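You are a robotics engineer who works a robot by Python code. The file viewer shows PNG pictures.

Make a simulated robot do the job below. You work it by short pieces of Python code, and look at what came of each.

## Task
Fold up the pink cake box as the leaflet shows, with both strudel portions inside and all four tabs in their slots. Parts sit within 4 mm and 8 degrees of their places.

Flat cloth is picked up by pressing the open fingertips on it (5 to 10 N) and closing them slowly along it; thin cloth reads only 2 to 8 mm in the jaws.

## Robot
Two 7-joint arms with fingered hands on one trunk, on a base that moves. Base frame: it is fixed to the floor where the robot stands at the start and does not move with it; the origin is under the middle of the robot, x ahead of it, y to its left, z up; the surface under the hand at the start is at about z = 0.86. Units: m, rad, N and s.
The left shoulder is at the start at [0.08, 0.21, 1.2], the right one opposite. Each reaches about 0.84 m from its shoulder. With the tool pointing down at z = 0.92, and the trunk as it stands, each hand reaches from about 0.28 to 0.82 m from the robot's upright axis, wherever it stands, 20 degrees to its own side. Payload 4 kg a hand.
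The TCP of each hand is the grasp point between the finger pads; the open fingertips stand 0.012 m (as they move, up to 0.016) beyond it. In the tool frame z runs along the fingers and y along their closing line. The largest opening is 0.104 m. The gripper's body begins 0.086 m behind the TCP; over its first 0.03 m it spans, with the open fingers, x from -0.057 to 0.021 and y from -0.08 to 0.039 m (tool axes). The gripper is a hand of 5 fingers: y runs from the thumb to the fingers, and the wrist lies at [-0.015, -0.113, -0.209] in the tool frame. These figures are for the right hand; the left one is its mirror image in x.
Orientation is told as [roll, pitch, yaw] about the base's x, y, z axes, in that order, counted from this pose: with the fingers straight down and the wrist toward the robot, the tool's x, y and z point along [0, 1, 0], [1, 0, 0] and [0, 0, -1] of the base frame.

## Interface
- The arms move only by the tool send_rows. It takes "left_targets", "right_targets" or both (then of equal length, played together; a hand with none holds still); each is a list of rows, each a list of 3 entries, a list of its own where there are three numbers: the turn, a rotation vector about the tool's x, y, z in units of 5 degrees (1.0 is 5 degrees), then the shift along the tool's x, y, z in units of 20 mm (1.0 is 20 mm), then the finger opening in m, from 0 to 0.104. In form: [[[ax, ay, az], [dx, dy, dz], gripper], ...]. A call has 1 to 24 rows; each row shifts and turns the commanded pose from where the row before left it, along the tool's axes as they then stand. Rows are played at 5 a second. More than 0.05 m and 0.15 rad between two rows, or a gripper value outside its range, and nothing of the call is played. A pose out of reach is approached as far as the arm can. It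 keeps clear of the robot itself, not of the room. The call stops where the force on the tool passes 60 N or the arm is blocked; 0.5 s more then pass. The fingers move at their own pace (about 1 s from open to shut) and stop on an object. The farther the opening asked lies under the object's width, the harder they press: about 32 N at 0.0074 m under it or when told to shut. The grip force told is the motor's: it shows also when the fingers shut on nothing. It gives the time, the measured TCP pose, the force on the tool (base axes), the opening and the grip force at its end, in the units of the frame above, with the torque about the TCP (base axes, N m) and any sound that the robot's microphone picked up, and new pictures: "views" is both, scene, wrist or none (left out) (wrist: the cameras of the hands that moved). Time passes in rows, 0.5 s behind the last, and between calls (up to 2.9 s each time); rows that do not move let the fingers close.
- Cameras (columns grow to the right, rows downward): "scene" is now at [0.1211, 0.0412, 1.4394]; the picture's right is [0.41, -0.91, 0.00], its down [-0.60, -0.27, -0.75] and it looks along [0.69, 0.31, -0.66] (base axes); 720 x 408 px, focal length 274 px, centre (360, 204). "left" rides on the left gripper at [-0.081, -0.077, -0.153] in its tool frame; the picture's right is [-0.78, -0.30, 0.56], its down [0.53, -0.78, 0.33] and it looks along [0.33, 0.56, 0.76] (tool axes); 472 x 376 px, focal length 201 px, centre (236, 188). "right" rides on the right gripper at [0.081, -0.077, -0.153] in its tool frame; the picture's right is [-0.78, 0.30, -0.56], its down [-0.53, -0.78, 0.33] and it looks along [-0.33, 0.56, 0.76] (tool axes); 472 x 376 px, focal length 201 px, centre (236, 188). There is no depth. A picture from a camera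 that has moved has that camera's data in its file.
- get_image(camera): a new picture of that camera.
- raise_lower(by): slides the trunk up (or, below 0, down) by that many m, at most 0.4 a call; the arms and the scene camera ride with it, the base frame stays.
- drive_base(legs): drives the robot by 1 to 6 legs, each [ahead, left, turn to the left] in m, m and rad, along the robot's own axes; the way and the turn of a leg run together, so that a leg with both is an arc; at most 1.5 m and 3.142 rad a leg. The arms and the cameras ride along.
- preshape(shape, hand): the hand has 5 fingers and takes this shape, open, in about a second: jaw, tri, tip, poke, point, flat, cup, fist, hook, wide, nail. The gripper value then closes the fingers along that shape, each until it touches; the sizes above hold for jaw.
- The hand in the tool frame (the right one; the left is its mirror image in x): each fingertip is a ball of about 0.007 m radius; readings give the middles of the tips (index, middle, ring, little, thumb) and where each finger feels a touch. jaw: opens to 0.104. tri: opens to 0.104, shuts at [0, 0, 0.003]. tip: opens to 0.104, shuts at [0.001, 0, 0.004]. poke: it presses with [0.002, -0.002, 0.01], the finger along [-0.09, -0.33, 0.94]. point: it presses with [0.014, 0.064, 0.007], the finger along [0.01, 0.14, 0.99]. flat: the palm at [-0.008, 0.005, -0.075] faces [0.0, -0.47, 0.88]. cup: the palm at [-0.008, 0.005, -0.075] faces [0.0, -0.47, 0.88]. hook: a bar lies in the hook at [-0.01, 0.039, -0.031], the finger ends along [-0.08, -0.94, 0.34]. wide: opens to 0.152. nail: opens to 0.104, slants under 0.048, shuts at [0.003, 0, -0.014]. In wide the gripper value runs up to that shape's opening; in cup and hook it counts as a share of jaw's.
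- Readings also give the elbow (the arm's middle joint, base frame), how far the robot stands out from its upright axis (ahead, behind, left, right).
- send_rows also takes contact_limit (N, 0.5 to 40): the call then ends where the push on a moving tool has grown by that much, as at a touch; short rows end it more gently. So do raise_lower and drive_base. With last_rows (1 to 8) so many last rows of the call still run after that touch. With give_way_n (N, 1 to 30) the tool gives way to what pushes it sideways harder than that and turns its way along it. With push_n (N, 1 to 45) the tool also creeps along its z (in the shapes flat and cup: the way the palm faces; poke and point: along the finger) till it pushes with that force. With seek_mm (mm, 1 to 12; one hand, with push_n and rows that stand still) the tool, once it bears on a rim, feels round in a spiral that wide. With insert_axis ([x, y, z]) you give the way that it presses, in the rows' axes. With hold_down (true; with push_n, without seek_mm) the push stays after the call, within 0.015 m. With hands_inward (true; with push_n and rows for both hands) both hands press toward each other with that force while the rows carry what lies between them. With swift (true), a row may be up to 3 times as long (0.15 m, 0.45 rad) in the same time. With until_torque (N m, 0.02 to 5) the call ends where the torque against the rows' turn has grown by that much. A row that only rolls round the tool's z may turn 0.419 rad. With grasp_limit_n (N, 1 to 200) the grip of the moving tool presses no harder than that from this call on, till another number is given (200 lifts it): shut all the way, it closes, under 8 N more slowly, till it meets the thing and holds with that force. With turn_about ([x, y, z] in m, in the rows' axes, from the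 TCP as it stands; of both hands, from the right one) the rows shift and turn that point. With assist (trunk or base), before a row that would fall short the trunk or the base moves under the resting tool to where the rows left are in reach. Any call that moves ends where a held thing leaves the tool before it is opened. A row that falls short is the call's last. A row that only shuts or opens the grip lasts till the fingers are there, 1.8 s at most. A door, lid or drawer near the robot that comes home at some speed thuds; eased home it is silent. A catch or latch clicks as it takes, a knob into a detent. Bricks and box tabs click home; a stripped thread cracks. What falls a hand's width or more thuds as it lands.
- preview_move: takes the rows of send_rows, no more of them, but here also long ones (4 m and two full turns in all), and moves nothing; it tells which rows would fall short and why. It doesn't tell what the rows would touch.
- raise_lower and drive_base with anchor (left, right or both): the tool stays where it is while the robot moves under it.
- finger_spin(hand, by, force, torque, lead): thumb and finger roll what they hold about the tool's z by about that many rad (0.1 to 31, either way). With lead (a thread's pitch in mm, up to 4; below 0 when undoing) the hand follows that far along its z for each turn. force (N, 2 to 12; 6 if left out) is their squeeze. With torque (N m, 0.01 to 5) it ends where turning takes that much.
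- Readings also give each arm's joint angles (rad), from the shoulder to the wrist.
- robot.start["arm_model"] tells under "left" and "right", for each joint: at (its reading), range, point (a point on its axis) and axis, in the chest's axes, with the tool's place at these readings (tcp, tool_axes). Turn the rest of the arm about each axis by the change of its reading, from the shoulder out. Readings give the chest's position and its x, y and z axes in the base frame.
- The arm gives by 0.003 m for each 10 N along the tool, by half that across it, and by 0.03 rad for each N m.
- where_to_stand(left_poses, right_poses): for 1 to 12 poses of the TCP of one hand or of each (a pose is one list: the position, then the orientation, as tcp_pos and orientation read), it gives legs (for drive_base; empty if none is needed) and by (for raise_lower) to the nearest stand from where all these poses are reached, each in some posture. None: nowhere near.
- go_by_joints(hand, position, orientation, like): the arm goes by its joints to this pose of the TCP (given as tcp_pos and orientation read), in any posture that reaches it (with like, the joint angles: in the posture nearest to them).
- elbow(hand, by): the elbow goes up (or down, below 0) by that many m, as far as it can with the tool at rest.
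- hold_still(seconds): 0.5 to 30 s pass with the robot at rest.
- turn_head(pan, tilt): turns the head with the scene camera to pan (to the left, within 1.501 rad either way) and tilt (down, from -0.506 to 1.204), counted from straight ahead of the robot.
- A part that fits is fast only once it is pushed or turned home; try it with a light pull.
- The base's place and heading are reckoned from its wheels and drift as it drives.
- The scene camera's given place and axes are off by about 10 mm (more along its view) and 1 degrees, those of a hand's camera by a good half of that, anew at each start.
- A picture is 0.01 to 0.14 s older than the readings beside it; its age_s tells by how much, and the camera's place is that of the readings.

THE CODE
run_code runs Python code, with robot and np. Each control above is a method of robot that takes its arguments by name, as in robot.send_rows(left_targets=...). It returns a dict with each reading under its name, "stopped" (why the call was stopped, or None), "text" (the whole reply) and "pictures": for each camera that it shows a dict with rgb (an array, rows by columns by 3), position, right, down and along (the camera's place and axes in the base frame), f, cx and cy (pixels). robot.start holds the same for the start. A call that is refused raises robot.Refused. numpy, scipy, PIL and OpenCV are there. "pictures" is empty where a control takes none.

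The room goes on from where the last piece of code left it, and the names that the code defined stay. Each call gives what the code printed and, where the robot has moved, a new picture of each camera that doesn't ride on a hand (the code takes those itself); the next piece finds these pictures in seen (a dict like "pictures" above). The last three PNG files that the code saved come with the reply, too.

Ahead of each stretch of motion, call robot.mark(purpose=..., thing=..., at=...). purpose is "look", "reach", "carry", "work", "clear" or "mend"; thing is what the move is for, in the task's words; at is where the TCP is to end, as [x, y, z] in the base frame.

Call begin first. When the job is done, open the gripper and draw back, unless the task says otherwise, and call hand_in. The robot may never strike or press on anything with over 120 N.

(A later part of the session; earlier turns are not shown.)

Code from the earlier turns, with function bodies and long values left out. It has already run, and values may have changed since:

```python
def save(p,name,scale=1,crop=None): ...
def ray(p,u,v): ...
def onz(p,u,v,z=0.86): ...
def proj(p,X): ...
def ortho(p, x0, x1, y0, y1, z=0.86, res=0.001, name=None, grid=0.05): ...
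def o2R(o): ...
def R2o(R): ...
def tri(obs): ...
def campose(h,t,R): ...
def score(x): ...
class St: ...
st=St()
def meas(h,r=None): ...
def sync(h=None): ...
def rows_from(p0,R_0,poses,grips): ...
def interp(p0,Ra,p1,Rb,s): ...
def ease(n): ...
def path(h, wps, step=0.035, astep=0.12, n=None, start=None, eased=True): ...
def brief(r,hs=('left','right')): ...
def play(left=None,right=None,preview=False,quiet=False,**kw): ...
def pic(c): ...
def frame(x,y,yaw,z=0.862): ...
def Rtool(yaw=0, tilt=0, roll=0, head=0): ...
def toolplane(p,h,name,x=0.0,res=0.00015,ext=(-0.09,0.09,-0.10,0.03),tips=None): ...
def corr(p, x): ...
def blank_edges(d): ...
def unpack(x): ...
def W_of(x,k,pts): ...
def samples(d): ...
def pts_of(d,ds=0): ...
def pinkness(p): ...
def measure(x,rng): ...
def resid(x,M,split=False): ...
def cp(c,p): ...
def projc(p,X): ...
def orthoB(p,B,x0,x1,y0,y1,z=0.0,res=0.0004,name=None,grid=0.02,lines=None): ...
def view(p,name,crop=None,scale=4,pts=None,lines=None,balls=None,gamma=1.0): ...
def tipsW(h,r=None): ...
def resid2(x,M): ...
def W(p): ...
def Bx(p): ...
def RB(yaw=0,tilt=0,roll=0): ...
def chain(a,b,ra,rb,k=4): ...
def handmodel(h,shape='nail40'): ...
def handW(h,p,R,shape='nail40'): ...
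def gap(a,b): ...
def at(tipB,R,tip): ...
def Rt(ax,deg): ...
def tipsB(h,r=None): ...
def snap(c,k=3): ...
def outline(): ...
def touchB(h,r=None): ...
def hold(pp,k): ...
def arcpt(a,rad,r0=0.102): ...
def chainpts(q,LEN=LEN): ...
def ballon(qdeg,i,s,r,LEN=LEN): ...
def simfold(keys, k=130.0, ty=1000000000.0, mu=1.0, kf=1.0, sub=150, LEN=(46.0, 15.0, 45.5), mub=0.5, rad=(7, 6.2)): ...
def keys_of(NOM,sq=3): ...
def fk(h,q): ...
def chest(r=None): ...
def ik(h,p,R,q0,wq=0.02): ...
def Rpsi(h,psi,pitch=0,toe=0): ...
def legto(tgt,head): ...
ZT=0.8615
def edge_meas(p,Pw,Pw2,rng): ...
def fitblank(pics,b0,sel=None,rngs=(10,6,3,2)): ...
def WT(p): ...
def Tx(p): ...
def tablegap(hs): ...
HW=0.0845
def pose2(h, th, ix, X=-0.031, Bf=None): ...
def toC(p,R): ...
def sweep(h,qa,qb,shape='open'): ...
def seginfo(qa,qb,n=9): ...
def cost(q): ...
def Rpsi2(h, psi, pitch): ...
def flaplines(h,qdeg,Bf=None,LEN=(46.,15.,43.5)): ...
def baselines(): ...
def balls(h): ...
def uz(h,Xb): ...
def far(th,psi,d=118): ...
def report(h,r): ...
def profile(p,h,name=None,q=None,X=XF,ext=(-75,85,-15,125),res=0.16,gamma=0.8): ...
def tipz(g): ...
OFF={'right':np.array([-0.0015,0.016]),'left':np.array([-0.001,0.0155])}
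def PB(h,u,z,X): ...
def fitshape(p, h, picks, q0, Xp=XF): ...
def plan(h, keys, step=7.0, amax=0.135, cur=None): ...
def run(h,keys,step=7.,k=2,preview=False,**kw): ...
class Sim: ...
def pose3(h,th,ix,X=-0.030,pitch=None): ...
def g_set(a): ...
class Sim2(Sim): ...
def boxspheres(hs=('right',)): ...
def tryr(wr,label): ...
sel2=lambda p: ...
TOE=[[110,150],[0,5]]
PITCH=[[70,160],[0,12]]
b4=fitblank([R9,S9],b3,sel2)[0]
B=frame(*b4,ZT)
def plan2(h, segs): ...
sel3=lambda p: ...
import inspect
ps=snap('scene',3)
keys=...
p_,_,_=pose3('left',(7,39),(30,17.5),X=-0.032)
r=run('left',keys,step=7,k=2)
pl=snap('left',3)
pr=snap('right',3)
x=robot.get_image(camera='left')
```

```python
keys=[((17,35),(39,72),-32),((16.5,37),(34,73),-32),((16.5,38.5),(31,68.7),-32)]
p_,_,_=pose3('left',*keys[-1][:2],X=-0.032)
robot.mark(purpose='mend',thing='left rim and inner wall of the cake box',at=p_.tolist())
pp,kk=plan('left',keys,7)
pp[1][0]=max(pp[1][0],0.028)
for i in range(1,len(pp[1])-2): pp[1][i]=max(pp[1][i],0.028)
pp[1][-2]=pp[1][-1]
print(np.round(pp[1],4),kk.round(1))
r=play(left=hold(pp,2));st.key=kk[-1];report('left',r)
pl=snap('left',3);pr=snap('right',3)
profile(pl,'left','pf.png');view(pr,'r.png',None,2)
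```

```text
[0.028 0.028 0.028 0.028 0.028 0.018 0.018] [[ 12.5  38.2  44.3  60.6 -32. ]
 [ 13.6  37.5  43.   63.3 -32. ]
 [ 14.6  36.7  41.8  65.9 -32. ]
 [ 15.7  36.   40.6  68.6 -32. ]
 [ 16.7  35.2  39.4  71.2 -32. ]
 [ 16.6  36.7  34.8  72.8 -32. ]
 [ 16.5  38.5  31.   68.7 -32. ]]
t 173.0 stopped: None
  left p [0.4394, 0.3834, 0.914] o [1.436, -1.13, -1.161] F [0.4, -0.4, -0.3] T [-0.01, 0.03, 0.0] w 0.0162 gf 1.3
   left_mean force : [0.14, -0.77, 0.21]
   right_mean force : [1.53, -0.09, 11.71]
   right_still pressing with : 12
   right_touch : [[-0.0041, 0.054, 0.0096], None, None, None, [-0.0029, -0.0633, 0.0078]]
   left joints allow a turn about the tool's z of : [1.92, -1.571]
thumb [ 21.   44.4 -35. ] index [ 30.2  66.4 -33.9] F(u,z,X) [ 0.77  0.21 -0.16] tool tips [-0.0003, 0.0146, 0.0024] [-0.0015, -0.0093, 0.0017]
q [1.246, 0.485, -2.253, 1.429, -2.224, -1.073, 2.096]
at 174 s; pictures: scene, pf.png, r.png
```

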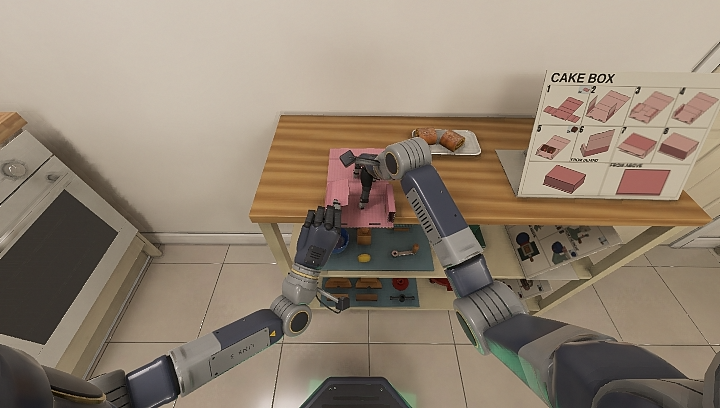

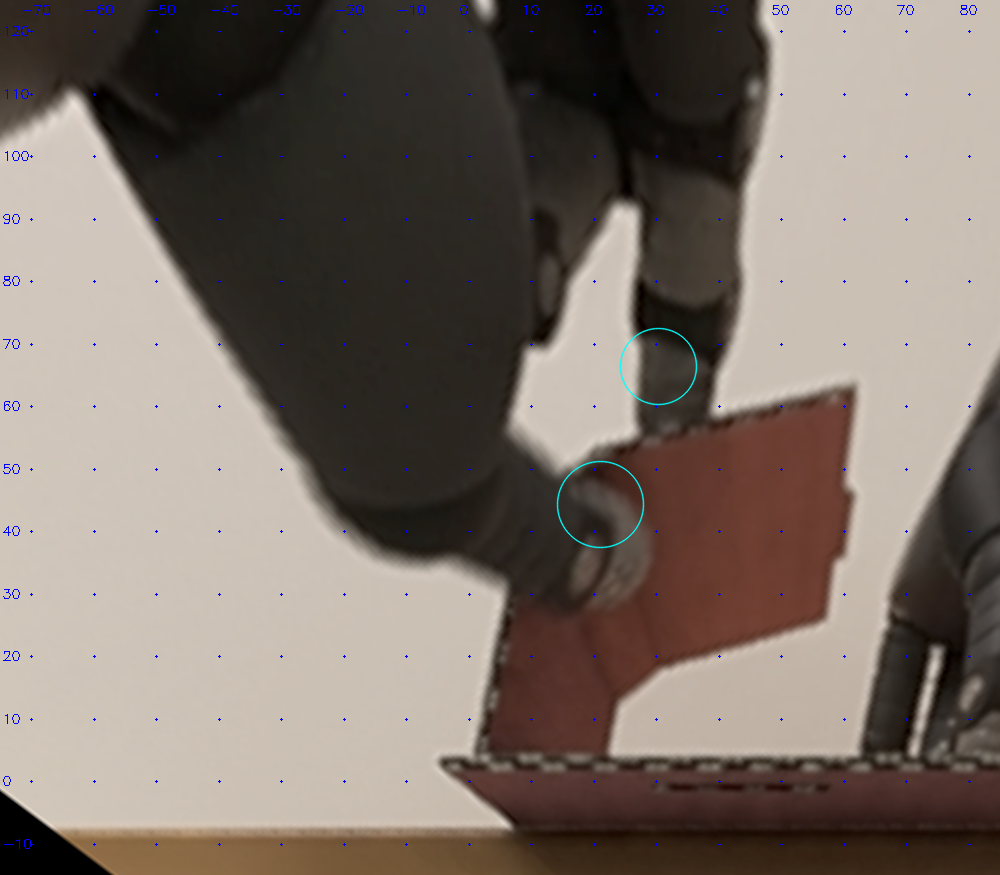

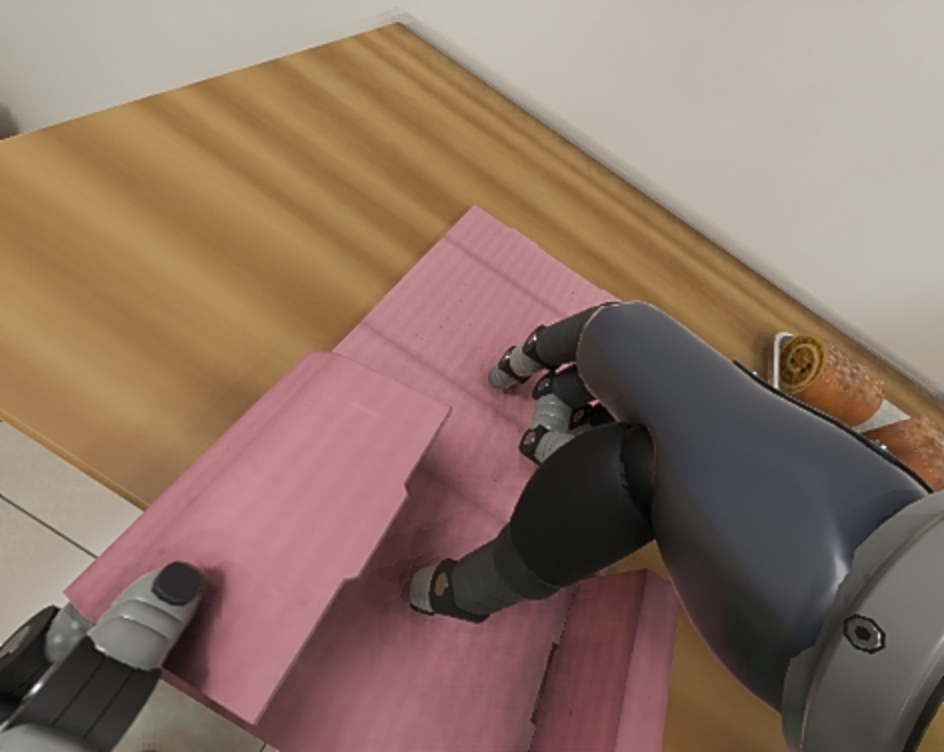

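```python
r=robot.hold_still(seconds=0.5);st.r=r;brief(r,('left',));report('left',r);print(r['left_fingertips'],r.get('left_touch'));print(OFF)
```

```text
t 176.0 stopped: None
  left p [0.4395, 0.3832, 0.9135] o [1.436, -1.132, -1.159] F [0.1, -1.0, 0.1] T [-0.02, 0.0, 0.05] w 0.0166 gf 0.0
   left_mean force : [-0.05, -1.45, 0.06]
   left_touch : [None, None, None, None, [0.007, -0.0233, -0.005]]
   right_mean force : [0.63, -0.8, 11.87]
   right_still pressing with : 12
   right_touch : [[-0.0041, 0.0535, 0.0106], None, None, None, [-0.0018, -0.0627, 0.0086]]
thumb [ 16.5  37.2 -33.9] index [ 31.9  67.3 -31.9] F(u,z,X) [ 1.33  0.06 -0.59] tool tips [-0.0008, 0.0165, 0.0044] [0.0001, -0.0173, 0.0027]
touch [None, None, None, None, array([  7.1,  35.1, -40.9])]
q [1.246, 0.483, -2.253, 1.428, -2.224, -1.073, 2.096]
[[-0.0008, 0.0165, 0.0044], [0.0093, -0.004, -0.0472], [0.0252, -0.0065, -0.0561], [0.037, -0.0094, -0.0619], [0.0001, -0.0173, 0.0027]] [None, None, None, None, [0.007, -0.0233, -0.005]]
{'right': array([0.    , 0.0155]), 'left': array([-0.0007,  0.0155])}
at 176 s; pictures: scene
```

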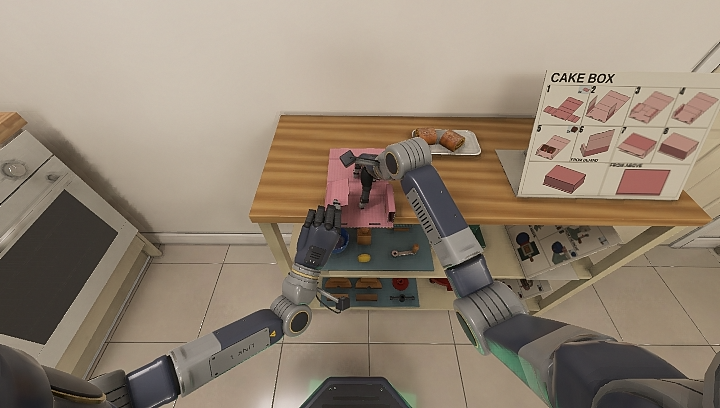

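```python
def wrapkeys(L,d=33.5,X=-31.5):
    return [(th,(th[0]-d*np.cos(np.radians(ps)),th[1]+d*np.sin(np.radians(ps))),X) for th,ps in L]
keys=wrapkeys([((13.5,38.5),132),((11.5,39),150),((10,40),170),((9,40),190),((8,39.5),207)])
p_,_,_=pose3('left',*keys[-1][:2],X=-0.0315)
robot.mark(purpose='work',thing='left rim and inner wall of the cake box',at=p_.tolist())
pp,kk=plan('left',keys,7)
pp=(pp[0],[st.grip['left']]*len(pp[0]))
r=play(left=hold(pp,2));st.key=kk[-1];report('left',r)
pl=snap('left',3);pr=snap('right',3)
profile(pl,'left','pf.png');view(pr,'r.png',None,2)
```

```text
t 176.9 stopped: stopped in row 1 (left hand): the held thing left the tool; the commanded pose is now the measured one
  left p [0.4396, 0.3836, 0.9136] o [1.436, -1.132, -1.159] F [0.9, -0.2, 0.0] T [-0.04, 0.0, 0.04] w 0.0179 gf 0.2
   left_touch : [None, None, None, None, [0.0071, -0.023, -0.0056]]
   right_still pressing with : 12
   right_touch : [[-0.004, 0.0541, 0.0096], None, None, None, [-0.003, -0.0627, 0.0086]]
   left joints allow a turn about the tool's z of : [1.92, -1.571]
   stopped in row 1 (left hand) : the held thing left the tool; the commanded pose is now the measured one
thumb [ 16.2  37.3 -33.7] index [ 31.5  67.4 -31.7] F(u,z,X) [0.52 0.   0.76] tool tips [-0.0008, 0.0165, 0.0044] [0.0001, -0.0173, 0.0027]
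touch [None, None, None, None, array([  6.7,  35.6, -41.2])]
q [1.246, 0.483, -2.253, 1.428, -2.225, -1.073, 2.096]
at 177 s; pictures: scene, pf.png, r.png
```

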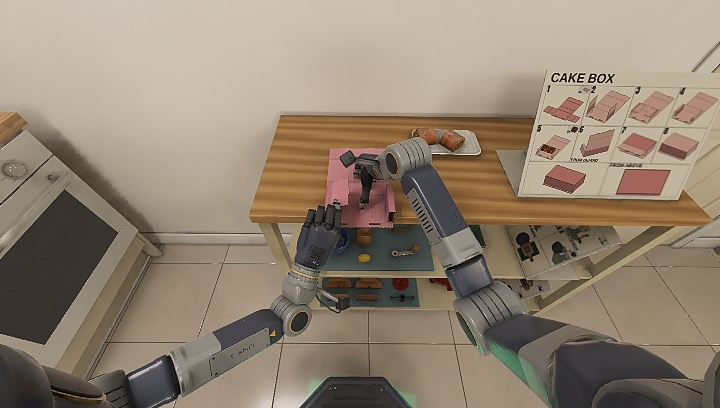

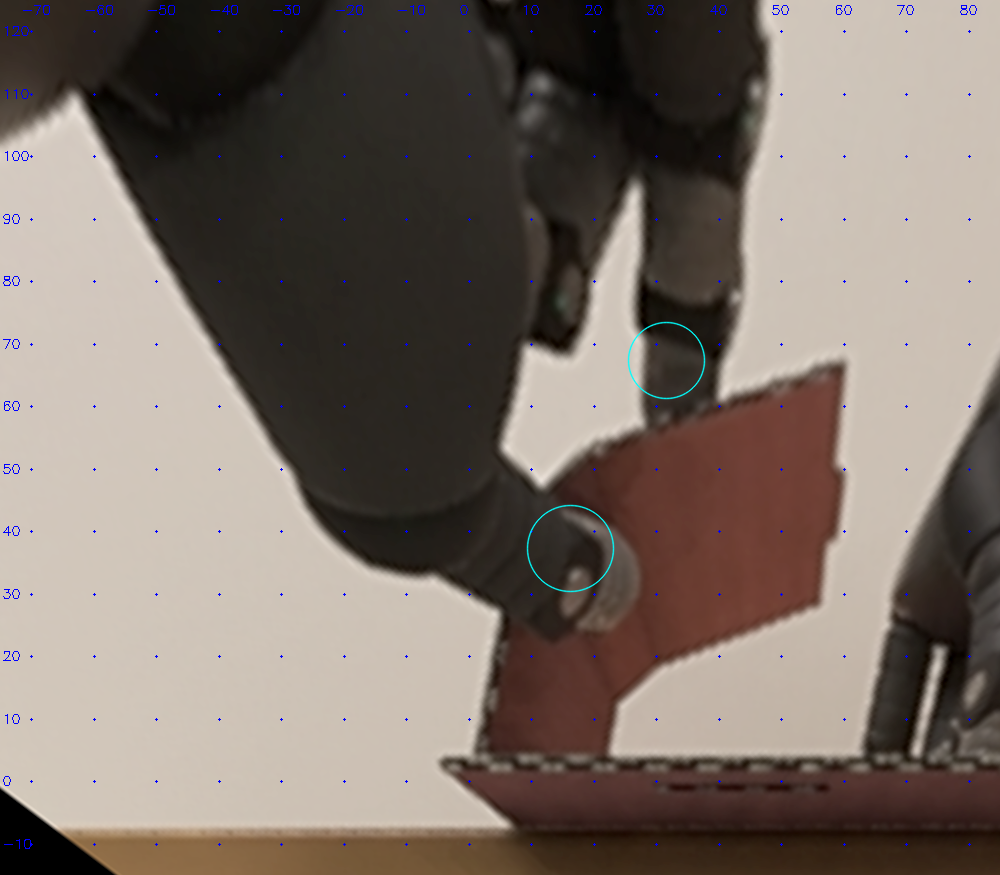

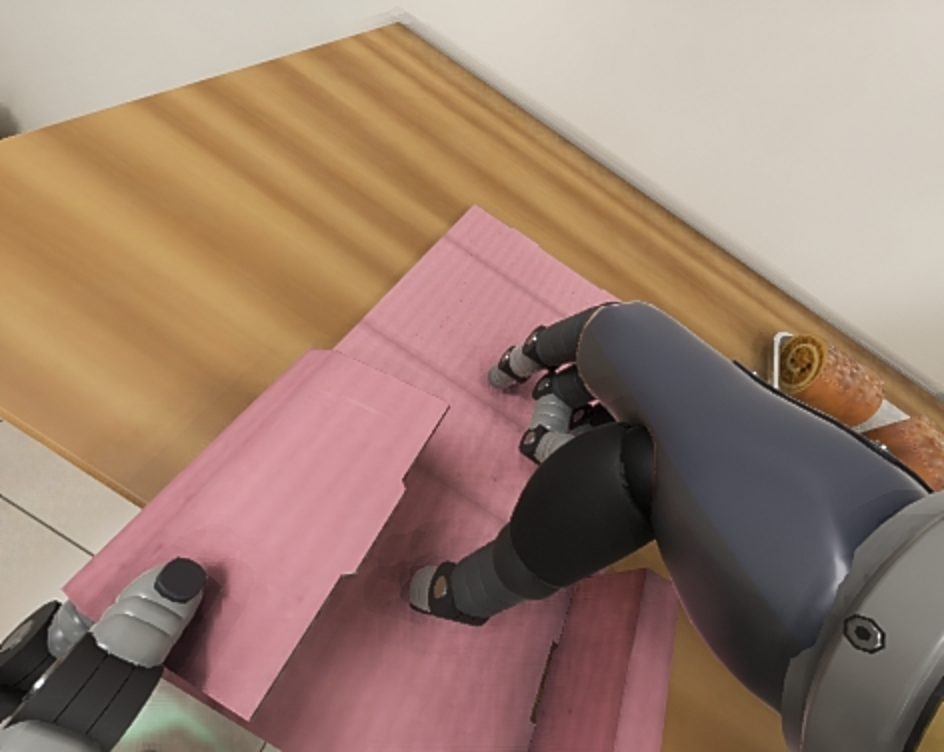

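```python
st.key=np.array([16.5,38.5,31.,68.7,-32.])
pp,kk=plan('left',keys,7)
pp=(pp[0],[st.grip['left']]*len(pp[0]));print(st.grip)
r=play(left=hold(pp,2));st.key=kk[-1];report('left',r)
pl=snap('left',3);pr=snap('right',3)
profile(pl,'left','pf.png');view(pr,'r.png',None,2)
```

```text
{'left': 0.018003139662104893, 'right': np.float64(0.104)}
t 183.5 stopped: None
  left p [0.4425, 0.3848, 0.892] o [1.41, 0.464, -1.085] F [-1.5, 0.2, -4.5] T [-0.11, -0.08, 0.01] w 0.0188 gf 0.0
   left_mean force : [-1.14, -0.98, -4.09]
   left_touch : [[-0.0055, 0.0129, 0.0046], None, None, None, [0.0042, -0.0238, -0.0056]]
   right_mean force : [0.88, 0.03, 12.45]
   right_still pressing with : 12
   right_touch : [[-0.0039, 0.0555, 0.0096], None, None, None, [-0.0028, -0.0615, 0.0078]]
   left joints allow a turn about the tool's z of : [2.793, -3.142]
thumb [  8.5  37.7 -31.4] index [ 36.7  23.8 -27.9] F(u,z,X) [ 0.48 -4.09 -1.42] tool tips [-0.0001, 0.0158, 0.0038] [-0.0005, -0.0158, 0.0033]
touch [array([ 31.7,  20.2, -28.5]), None, None, None, array([  4.9,  46.7, -39.8])]
q [0.852, 0.909, -2.107, 1.927, -0.438, -0.899, -0.403]
at 184 s; pictures: scene, pf.png, r.png
```

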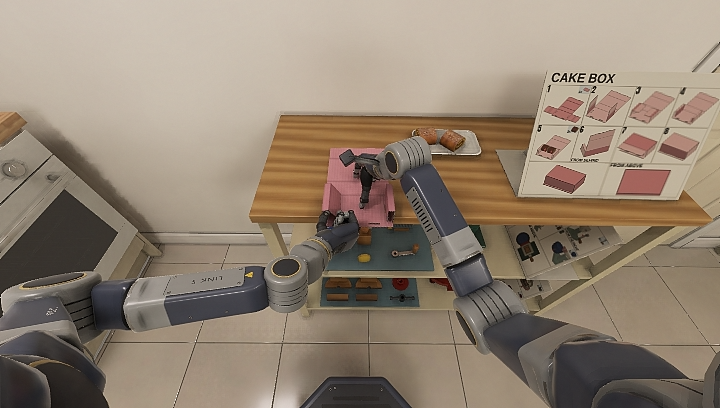

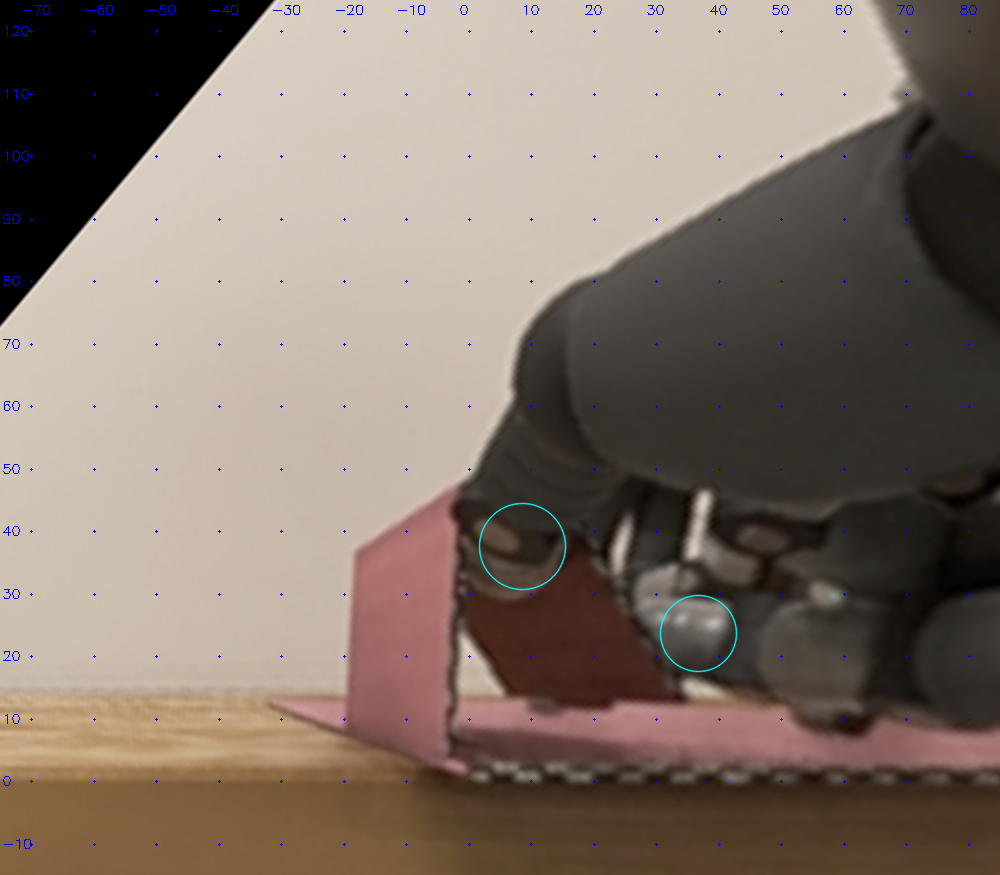

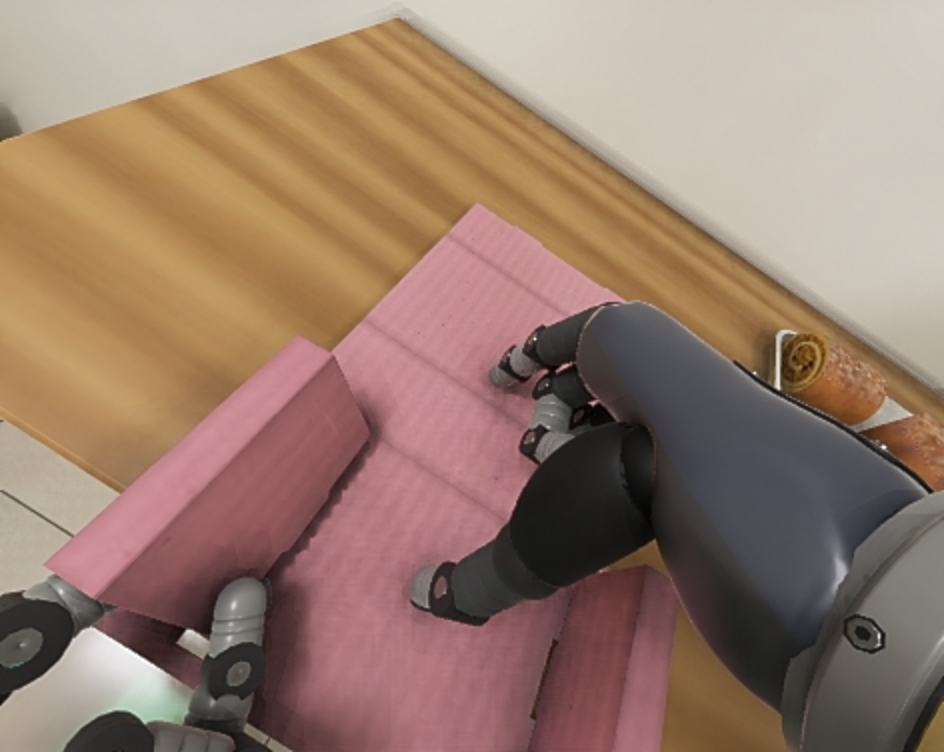

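```python
keys=wrapkeys([((7,39.5),216),((5.5,39.5),225)])
p_,_,_=pose3('left',*keys[-1][:2],X=-0.0315)
robot.mark(purpose='work',thing='left inner wall of the cake box',at=p_.tolist())
pp,kk=plan('left',keys,4)
pp=(pp[0],[st.grip['left']]*len(pp[0]));print(kk.round(1))
r=play(left=hold(pp,2));st.key=kk[-1];report('left',r)
pl=snap('left',3);pr=snap('right',3)
profile(pl,'left','pf.png');view(pr,'r.png',None,2)
```

```text
[[  7.5  39.5  35.9  22.  -31.5]
 [  6.9  39.5  33.9  19.7 -31.5]
 [  6.2  39.5  31.5  17.7 -31.5]
 [  5.5  39.5  29.2  15.8 -31.5]]
t 185.9 stopped: None
  left p [0.4397, 0.3893, 0.8891] o [1.444, 0.777, -1.069] F [0.0, -2.8, -3.2] T [-0.28, -0.18, 0.05] w 0.018 gf 0.0
   left_mean force : [0.01, -2.6, -2.58]
   left_touch : [[-0.0065, 0.0337, -0.0208], None, None, None, [0.0014, -0.0229, -0.0015]]
   right_mean force : [0.11, 1.08, 12.01]
   right_still pressing with : 12
   right_touch : [[-0.0045, 0.0557, 0.0087], None, None, None, [-0.0027, -0.0614, 0.008]]
   left joints allow a turn about the tool's z of : [2.443, -3.491]
thumb [  6.4  38.2 -31.9] index [ 28.5  17.1 -28.9] F(u,z,X) [ 2.42 -2.58 -0.96] tool tips [-0.0001, 0.0158, 0.0038] [-0.0007, -0.0149, 0.0035]
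touch [array([ 41.9,   2.2, -52.7]), None, None, None, array([  3.2,  45.8, -37. ])]
q [0.674, 0.988, -2.068, 1.923, -0.243, -1.147, -0.644]
at 186 s; pictures: scene, pf.png, r.png
```

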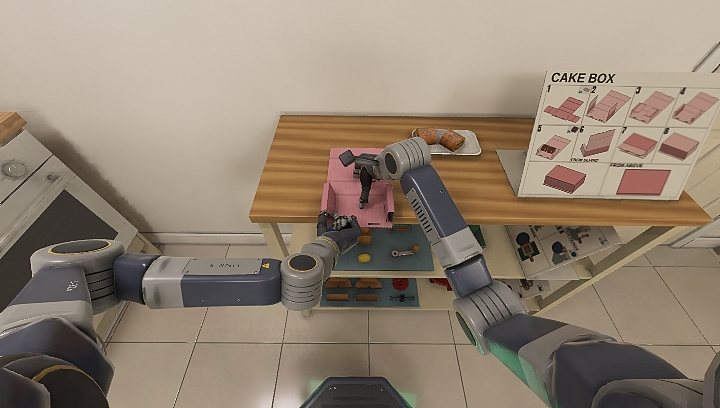

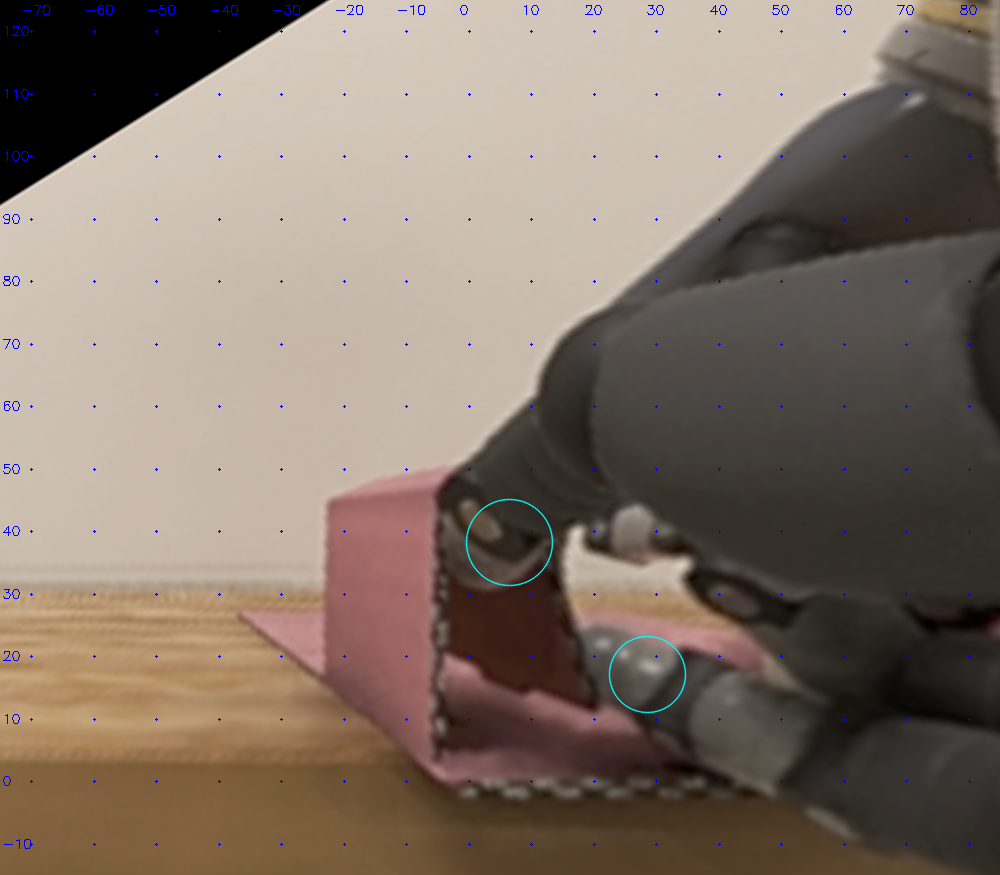

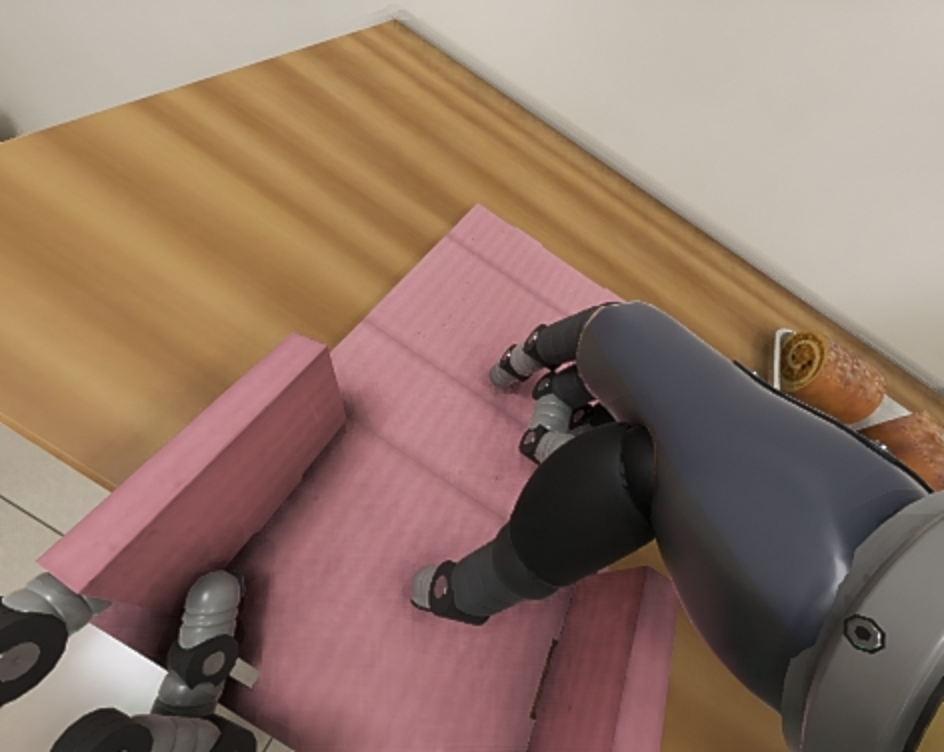

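```python
ps=snap('scene',3)
view(pr,'r.png',None,2.5,lines=baselines()+outline() if isinstance(outline(),list) else baselines())
view(ps,'s.png',(300,130,420,240),8,lines=baselines())
```

```text
at 189 s; pictures: r.png, s.png
```

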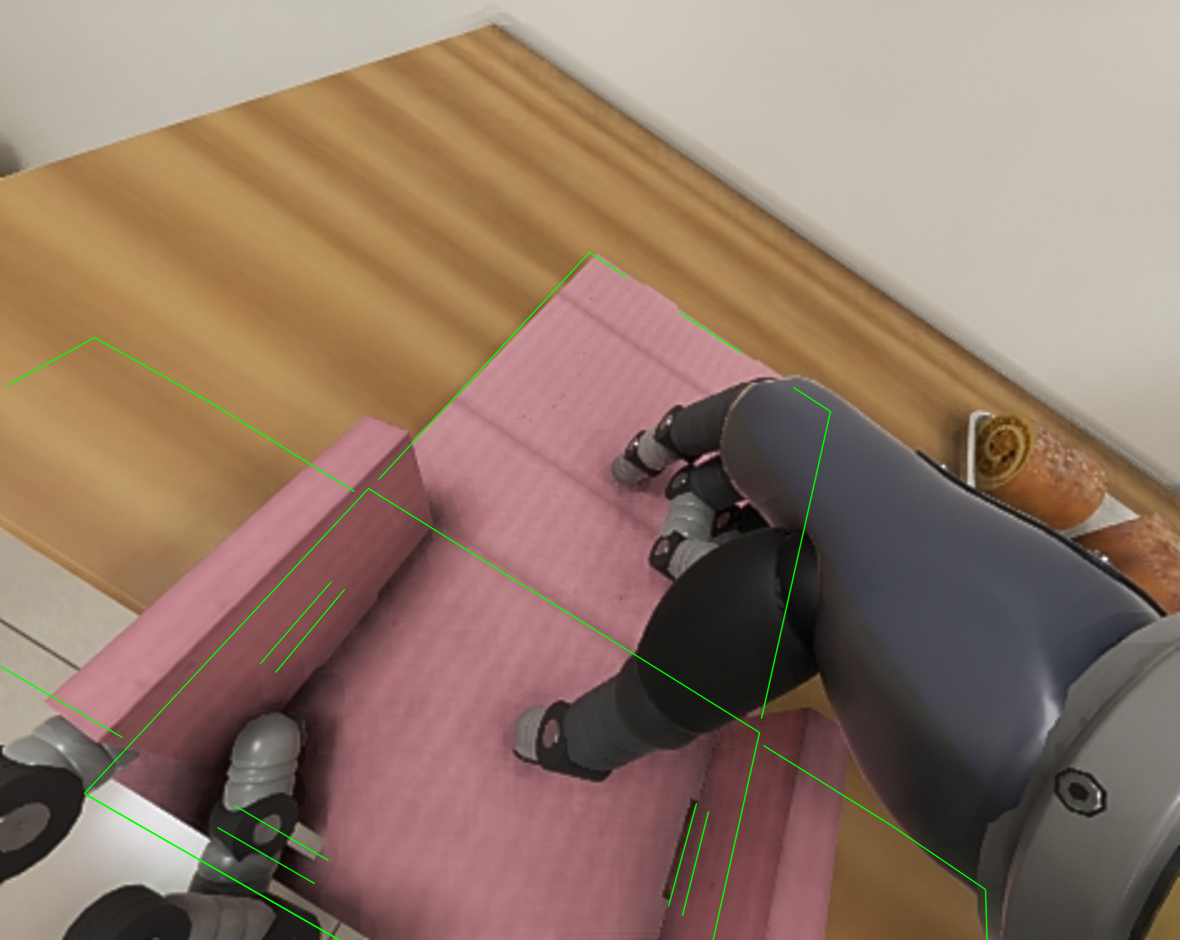

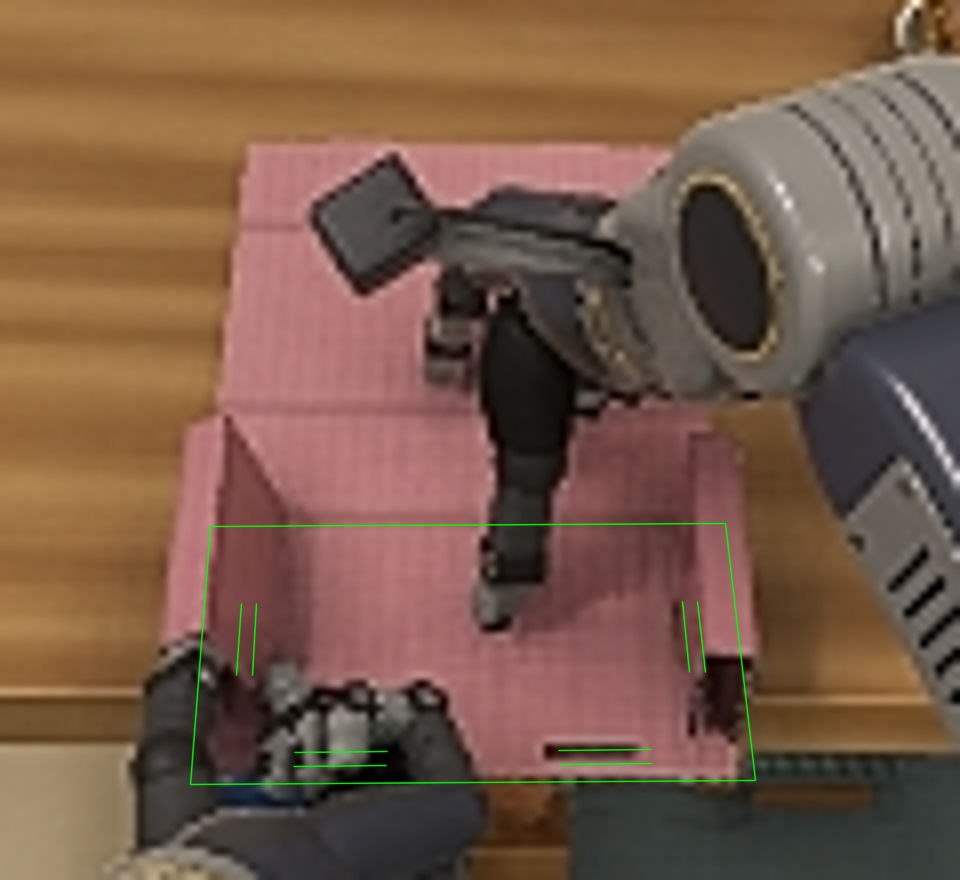

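```python
keys1=[((6,37),(35,22),-35),((6.5,36),(41,28),-44),((6,36),(42,31),-59)]
keys2=[((-20,28),(46,52),-60)]
p_,_,_=pose3('left',*keys2[-1][:2],X=-0.060)
robot.mark(purpose='reach',thing='left double wall of the cake box',at=p_.tolist())
pp,cur=plan2('left',[(keys1,6),(keys2,10)])
G=list(pp[1]);G[0]=max(G[0],st.grip['left']+0.0035)
G=np.maximum.accumulate(G).tolist();print(np.round(G,4))
r=play(left=hold((pp[0],G),1));st.key=cur;report('left',r)
pl=snap('left',3);pr=snap('right',3);ps=snap('scene',3)
b5,n_,e_=fitblank([ps,pr],b4,sel3);print(b4,b5,n_,e_)
profile(pl,'left','pf.png');view(pr,'r.png',None,2,lines=baselines())
view(ps,'s.png',(300,130,420,240),8,lines=baselines())
```

```text
[0.0215 0.0215 0.0215 0.0215 0.0215 0.0215 0.0215 0.0215 0.0257 0.0309
 0.0366 0.0425 0.0487 0.055 ]
t 192.0 stopped: None
  left p [0.4125, 0.384, 0.9009] o [1.326, -0.347, -1.096] F [0.4, -0.2, 0.6] T [-0.01, -0.01, 0.0] w 0.0538 gf 0.0
   right_still pressing with : 12
   right_touch : [[-0.0044, 0.0551, 0.0092], None, None, None, [-0.0045, -0.0615, 0.0078]]
   left joints allow a turn about the tool's z of : [0.0, -2.967]
thumb [-20.1  28.3 -61.8] index [ 45.3  51.1 -54. ] F(u,z,X) [0.34 0.6  0.3 ] tool tips [-0.0001, 0.0346, 0.0043] [0.0004, -0.0351, 0.0024]
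q [1.464, 0.71, -2.393, 1.859, -1.702, -0.45, 1.066]
[0.496  0.3404 0.3831] [0.4975 0.3445 0.3613] 66 0.19
at 193 s; pictures: scene, pf.png, r.png, s.png
```

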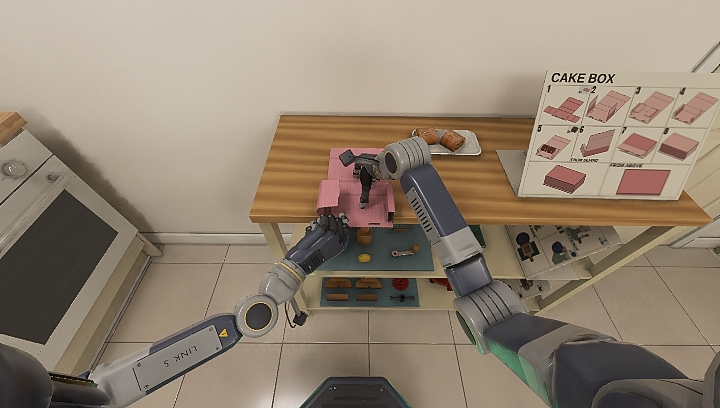

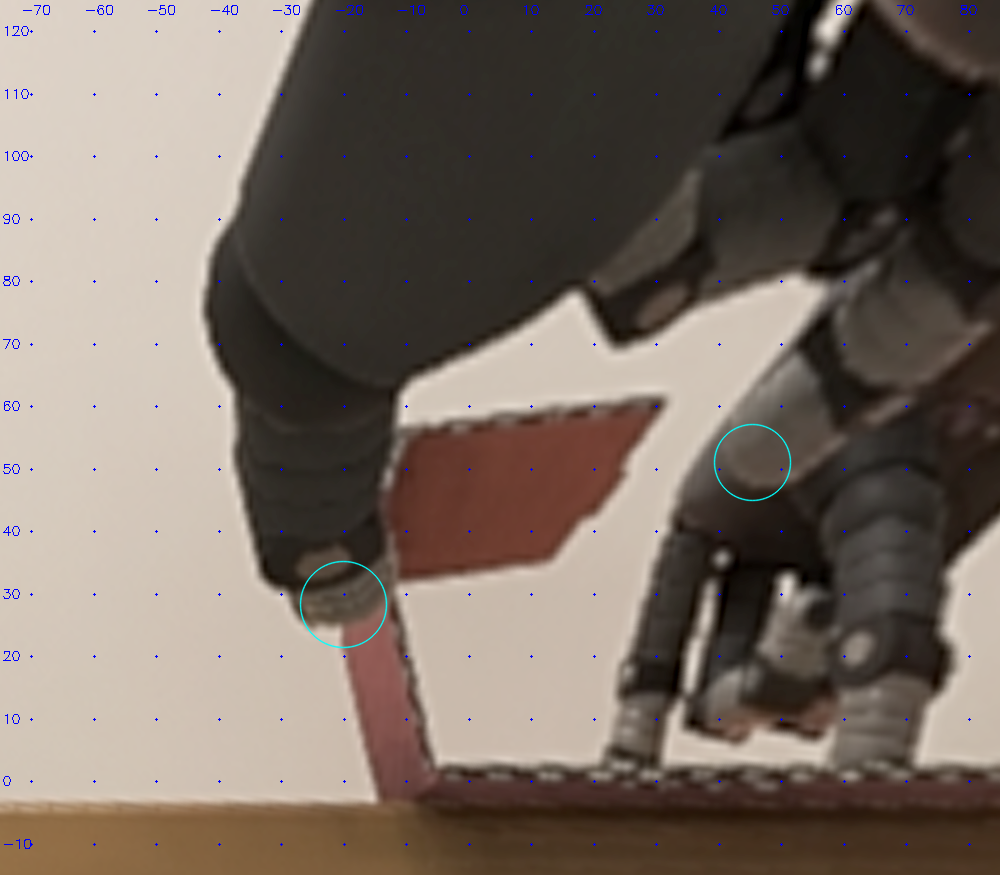

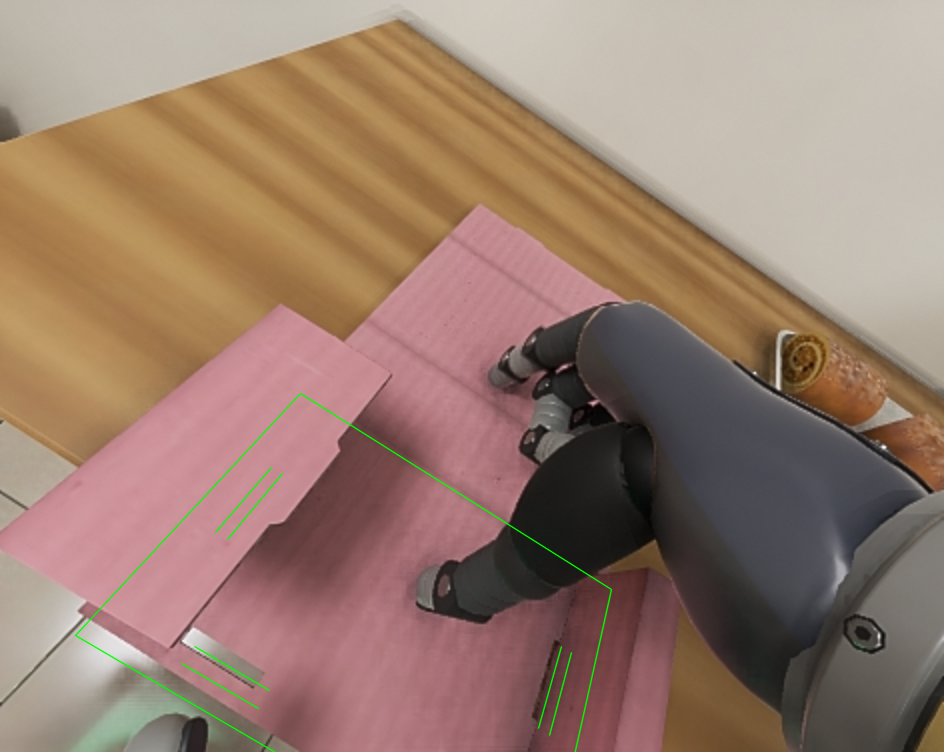

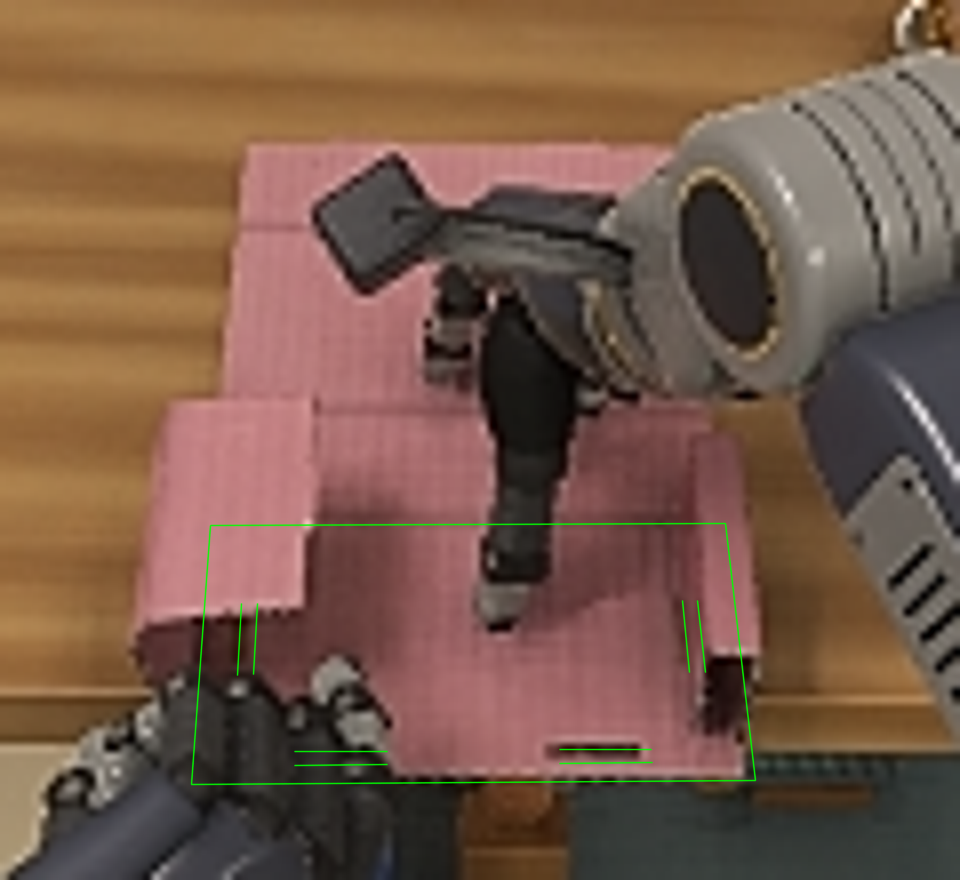

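```python
Bold=B
thW=[W([st.key[4]/1000,HW-st.key[0]/1000,0]),W([st.key[4]/1000,HW-st.key[2]/1000,0])]
B=frame(*b5,ZT);print(Bold[0],B[0])
q_=[Bx(t) for t in thW];st.key=np.array([(HW-q_[0][1])*1000,st.key[1],(HW-q_[1][1])*1000,st.key[3],(q_[0][0]+q_[1][0])*500]);print(st.key)
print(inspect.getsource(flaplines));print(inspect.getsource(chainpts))
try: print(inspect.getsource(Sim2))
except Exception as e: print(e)
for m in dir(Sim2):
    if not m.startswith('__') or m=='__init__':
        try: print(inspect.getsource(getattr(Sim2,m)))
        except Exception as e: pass
q=(77,42,54)
profile(pl,'left','pf.png',q=q);view(pr,'r.png',None,2,lines=flaplines('left',q))
view(ps,'s.png',(300,130,420,240),8,lines=flaplines('left',q))
```

```text
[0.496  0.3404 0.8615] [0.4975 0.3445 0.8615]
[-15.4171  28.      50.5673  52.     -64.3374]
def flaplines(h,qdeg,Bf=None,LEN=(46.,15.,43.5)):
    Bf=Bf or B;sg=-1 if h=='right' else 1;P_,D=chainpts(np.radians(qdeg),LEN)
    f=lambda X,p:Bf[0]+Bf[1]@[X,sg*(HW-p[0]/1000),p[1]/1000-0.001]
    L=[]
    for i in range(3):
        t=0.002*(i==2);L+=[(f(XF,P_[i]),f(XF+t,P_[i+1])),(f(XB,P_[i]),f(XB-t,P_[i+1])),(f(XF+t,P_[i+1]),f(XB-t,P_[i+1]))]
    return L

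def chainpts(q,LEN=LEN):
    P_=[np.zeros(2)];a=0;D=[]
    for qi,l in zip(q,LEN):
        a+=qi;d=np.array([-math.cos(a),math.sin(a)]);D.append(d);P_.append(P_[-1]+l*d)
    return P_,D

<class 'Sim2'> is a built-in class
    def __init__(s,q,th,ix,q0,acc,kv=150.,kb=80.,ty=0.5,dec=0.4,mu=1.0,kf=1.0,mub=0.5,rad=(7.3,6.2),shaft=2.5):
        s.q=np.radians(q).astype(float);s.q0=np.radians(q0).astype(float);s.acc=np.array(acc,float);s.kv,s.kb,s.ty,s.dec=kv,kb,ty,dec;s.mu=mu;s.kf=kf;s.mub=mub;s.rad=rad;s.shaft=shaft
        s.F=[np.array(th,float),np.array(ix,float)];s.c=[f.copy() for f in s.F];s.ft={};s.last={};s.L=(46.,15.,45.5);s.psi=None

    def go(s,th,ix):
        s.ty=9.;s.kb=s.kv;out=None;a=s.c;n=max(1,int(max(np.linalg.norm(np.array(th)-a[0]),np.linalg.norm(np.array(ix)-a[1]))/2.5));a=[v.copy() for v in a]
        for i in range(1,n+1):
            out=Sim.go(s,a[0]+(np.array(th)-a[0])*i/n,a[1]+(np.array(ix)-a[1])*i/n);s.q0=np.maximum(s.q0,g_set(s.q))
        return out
at 193 s; pictures: pf.png, r.png, s.png
```

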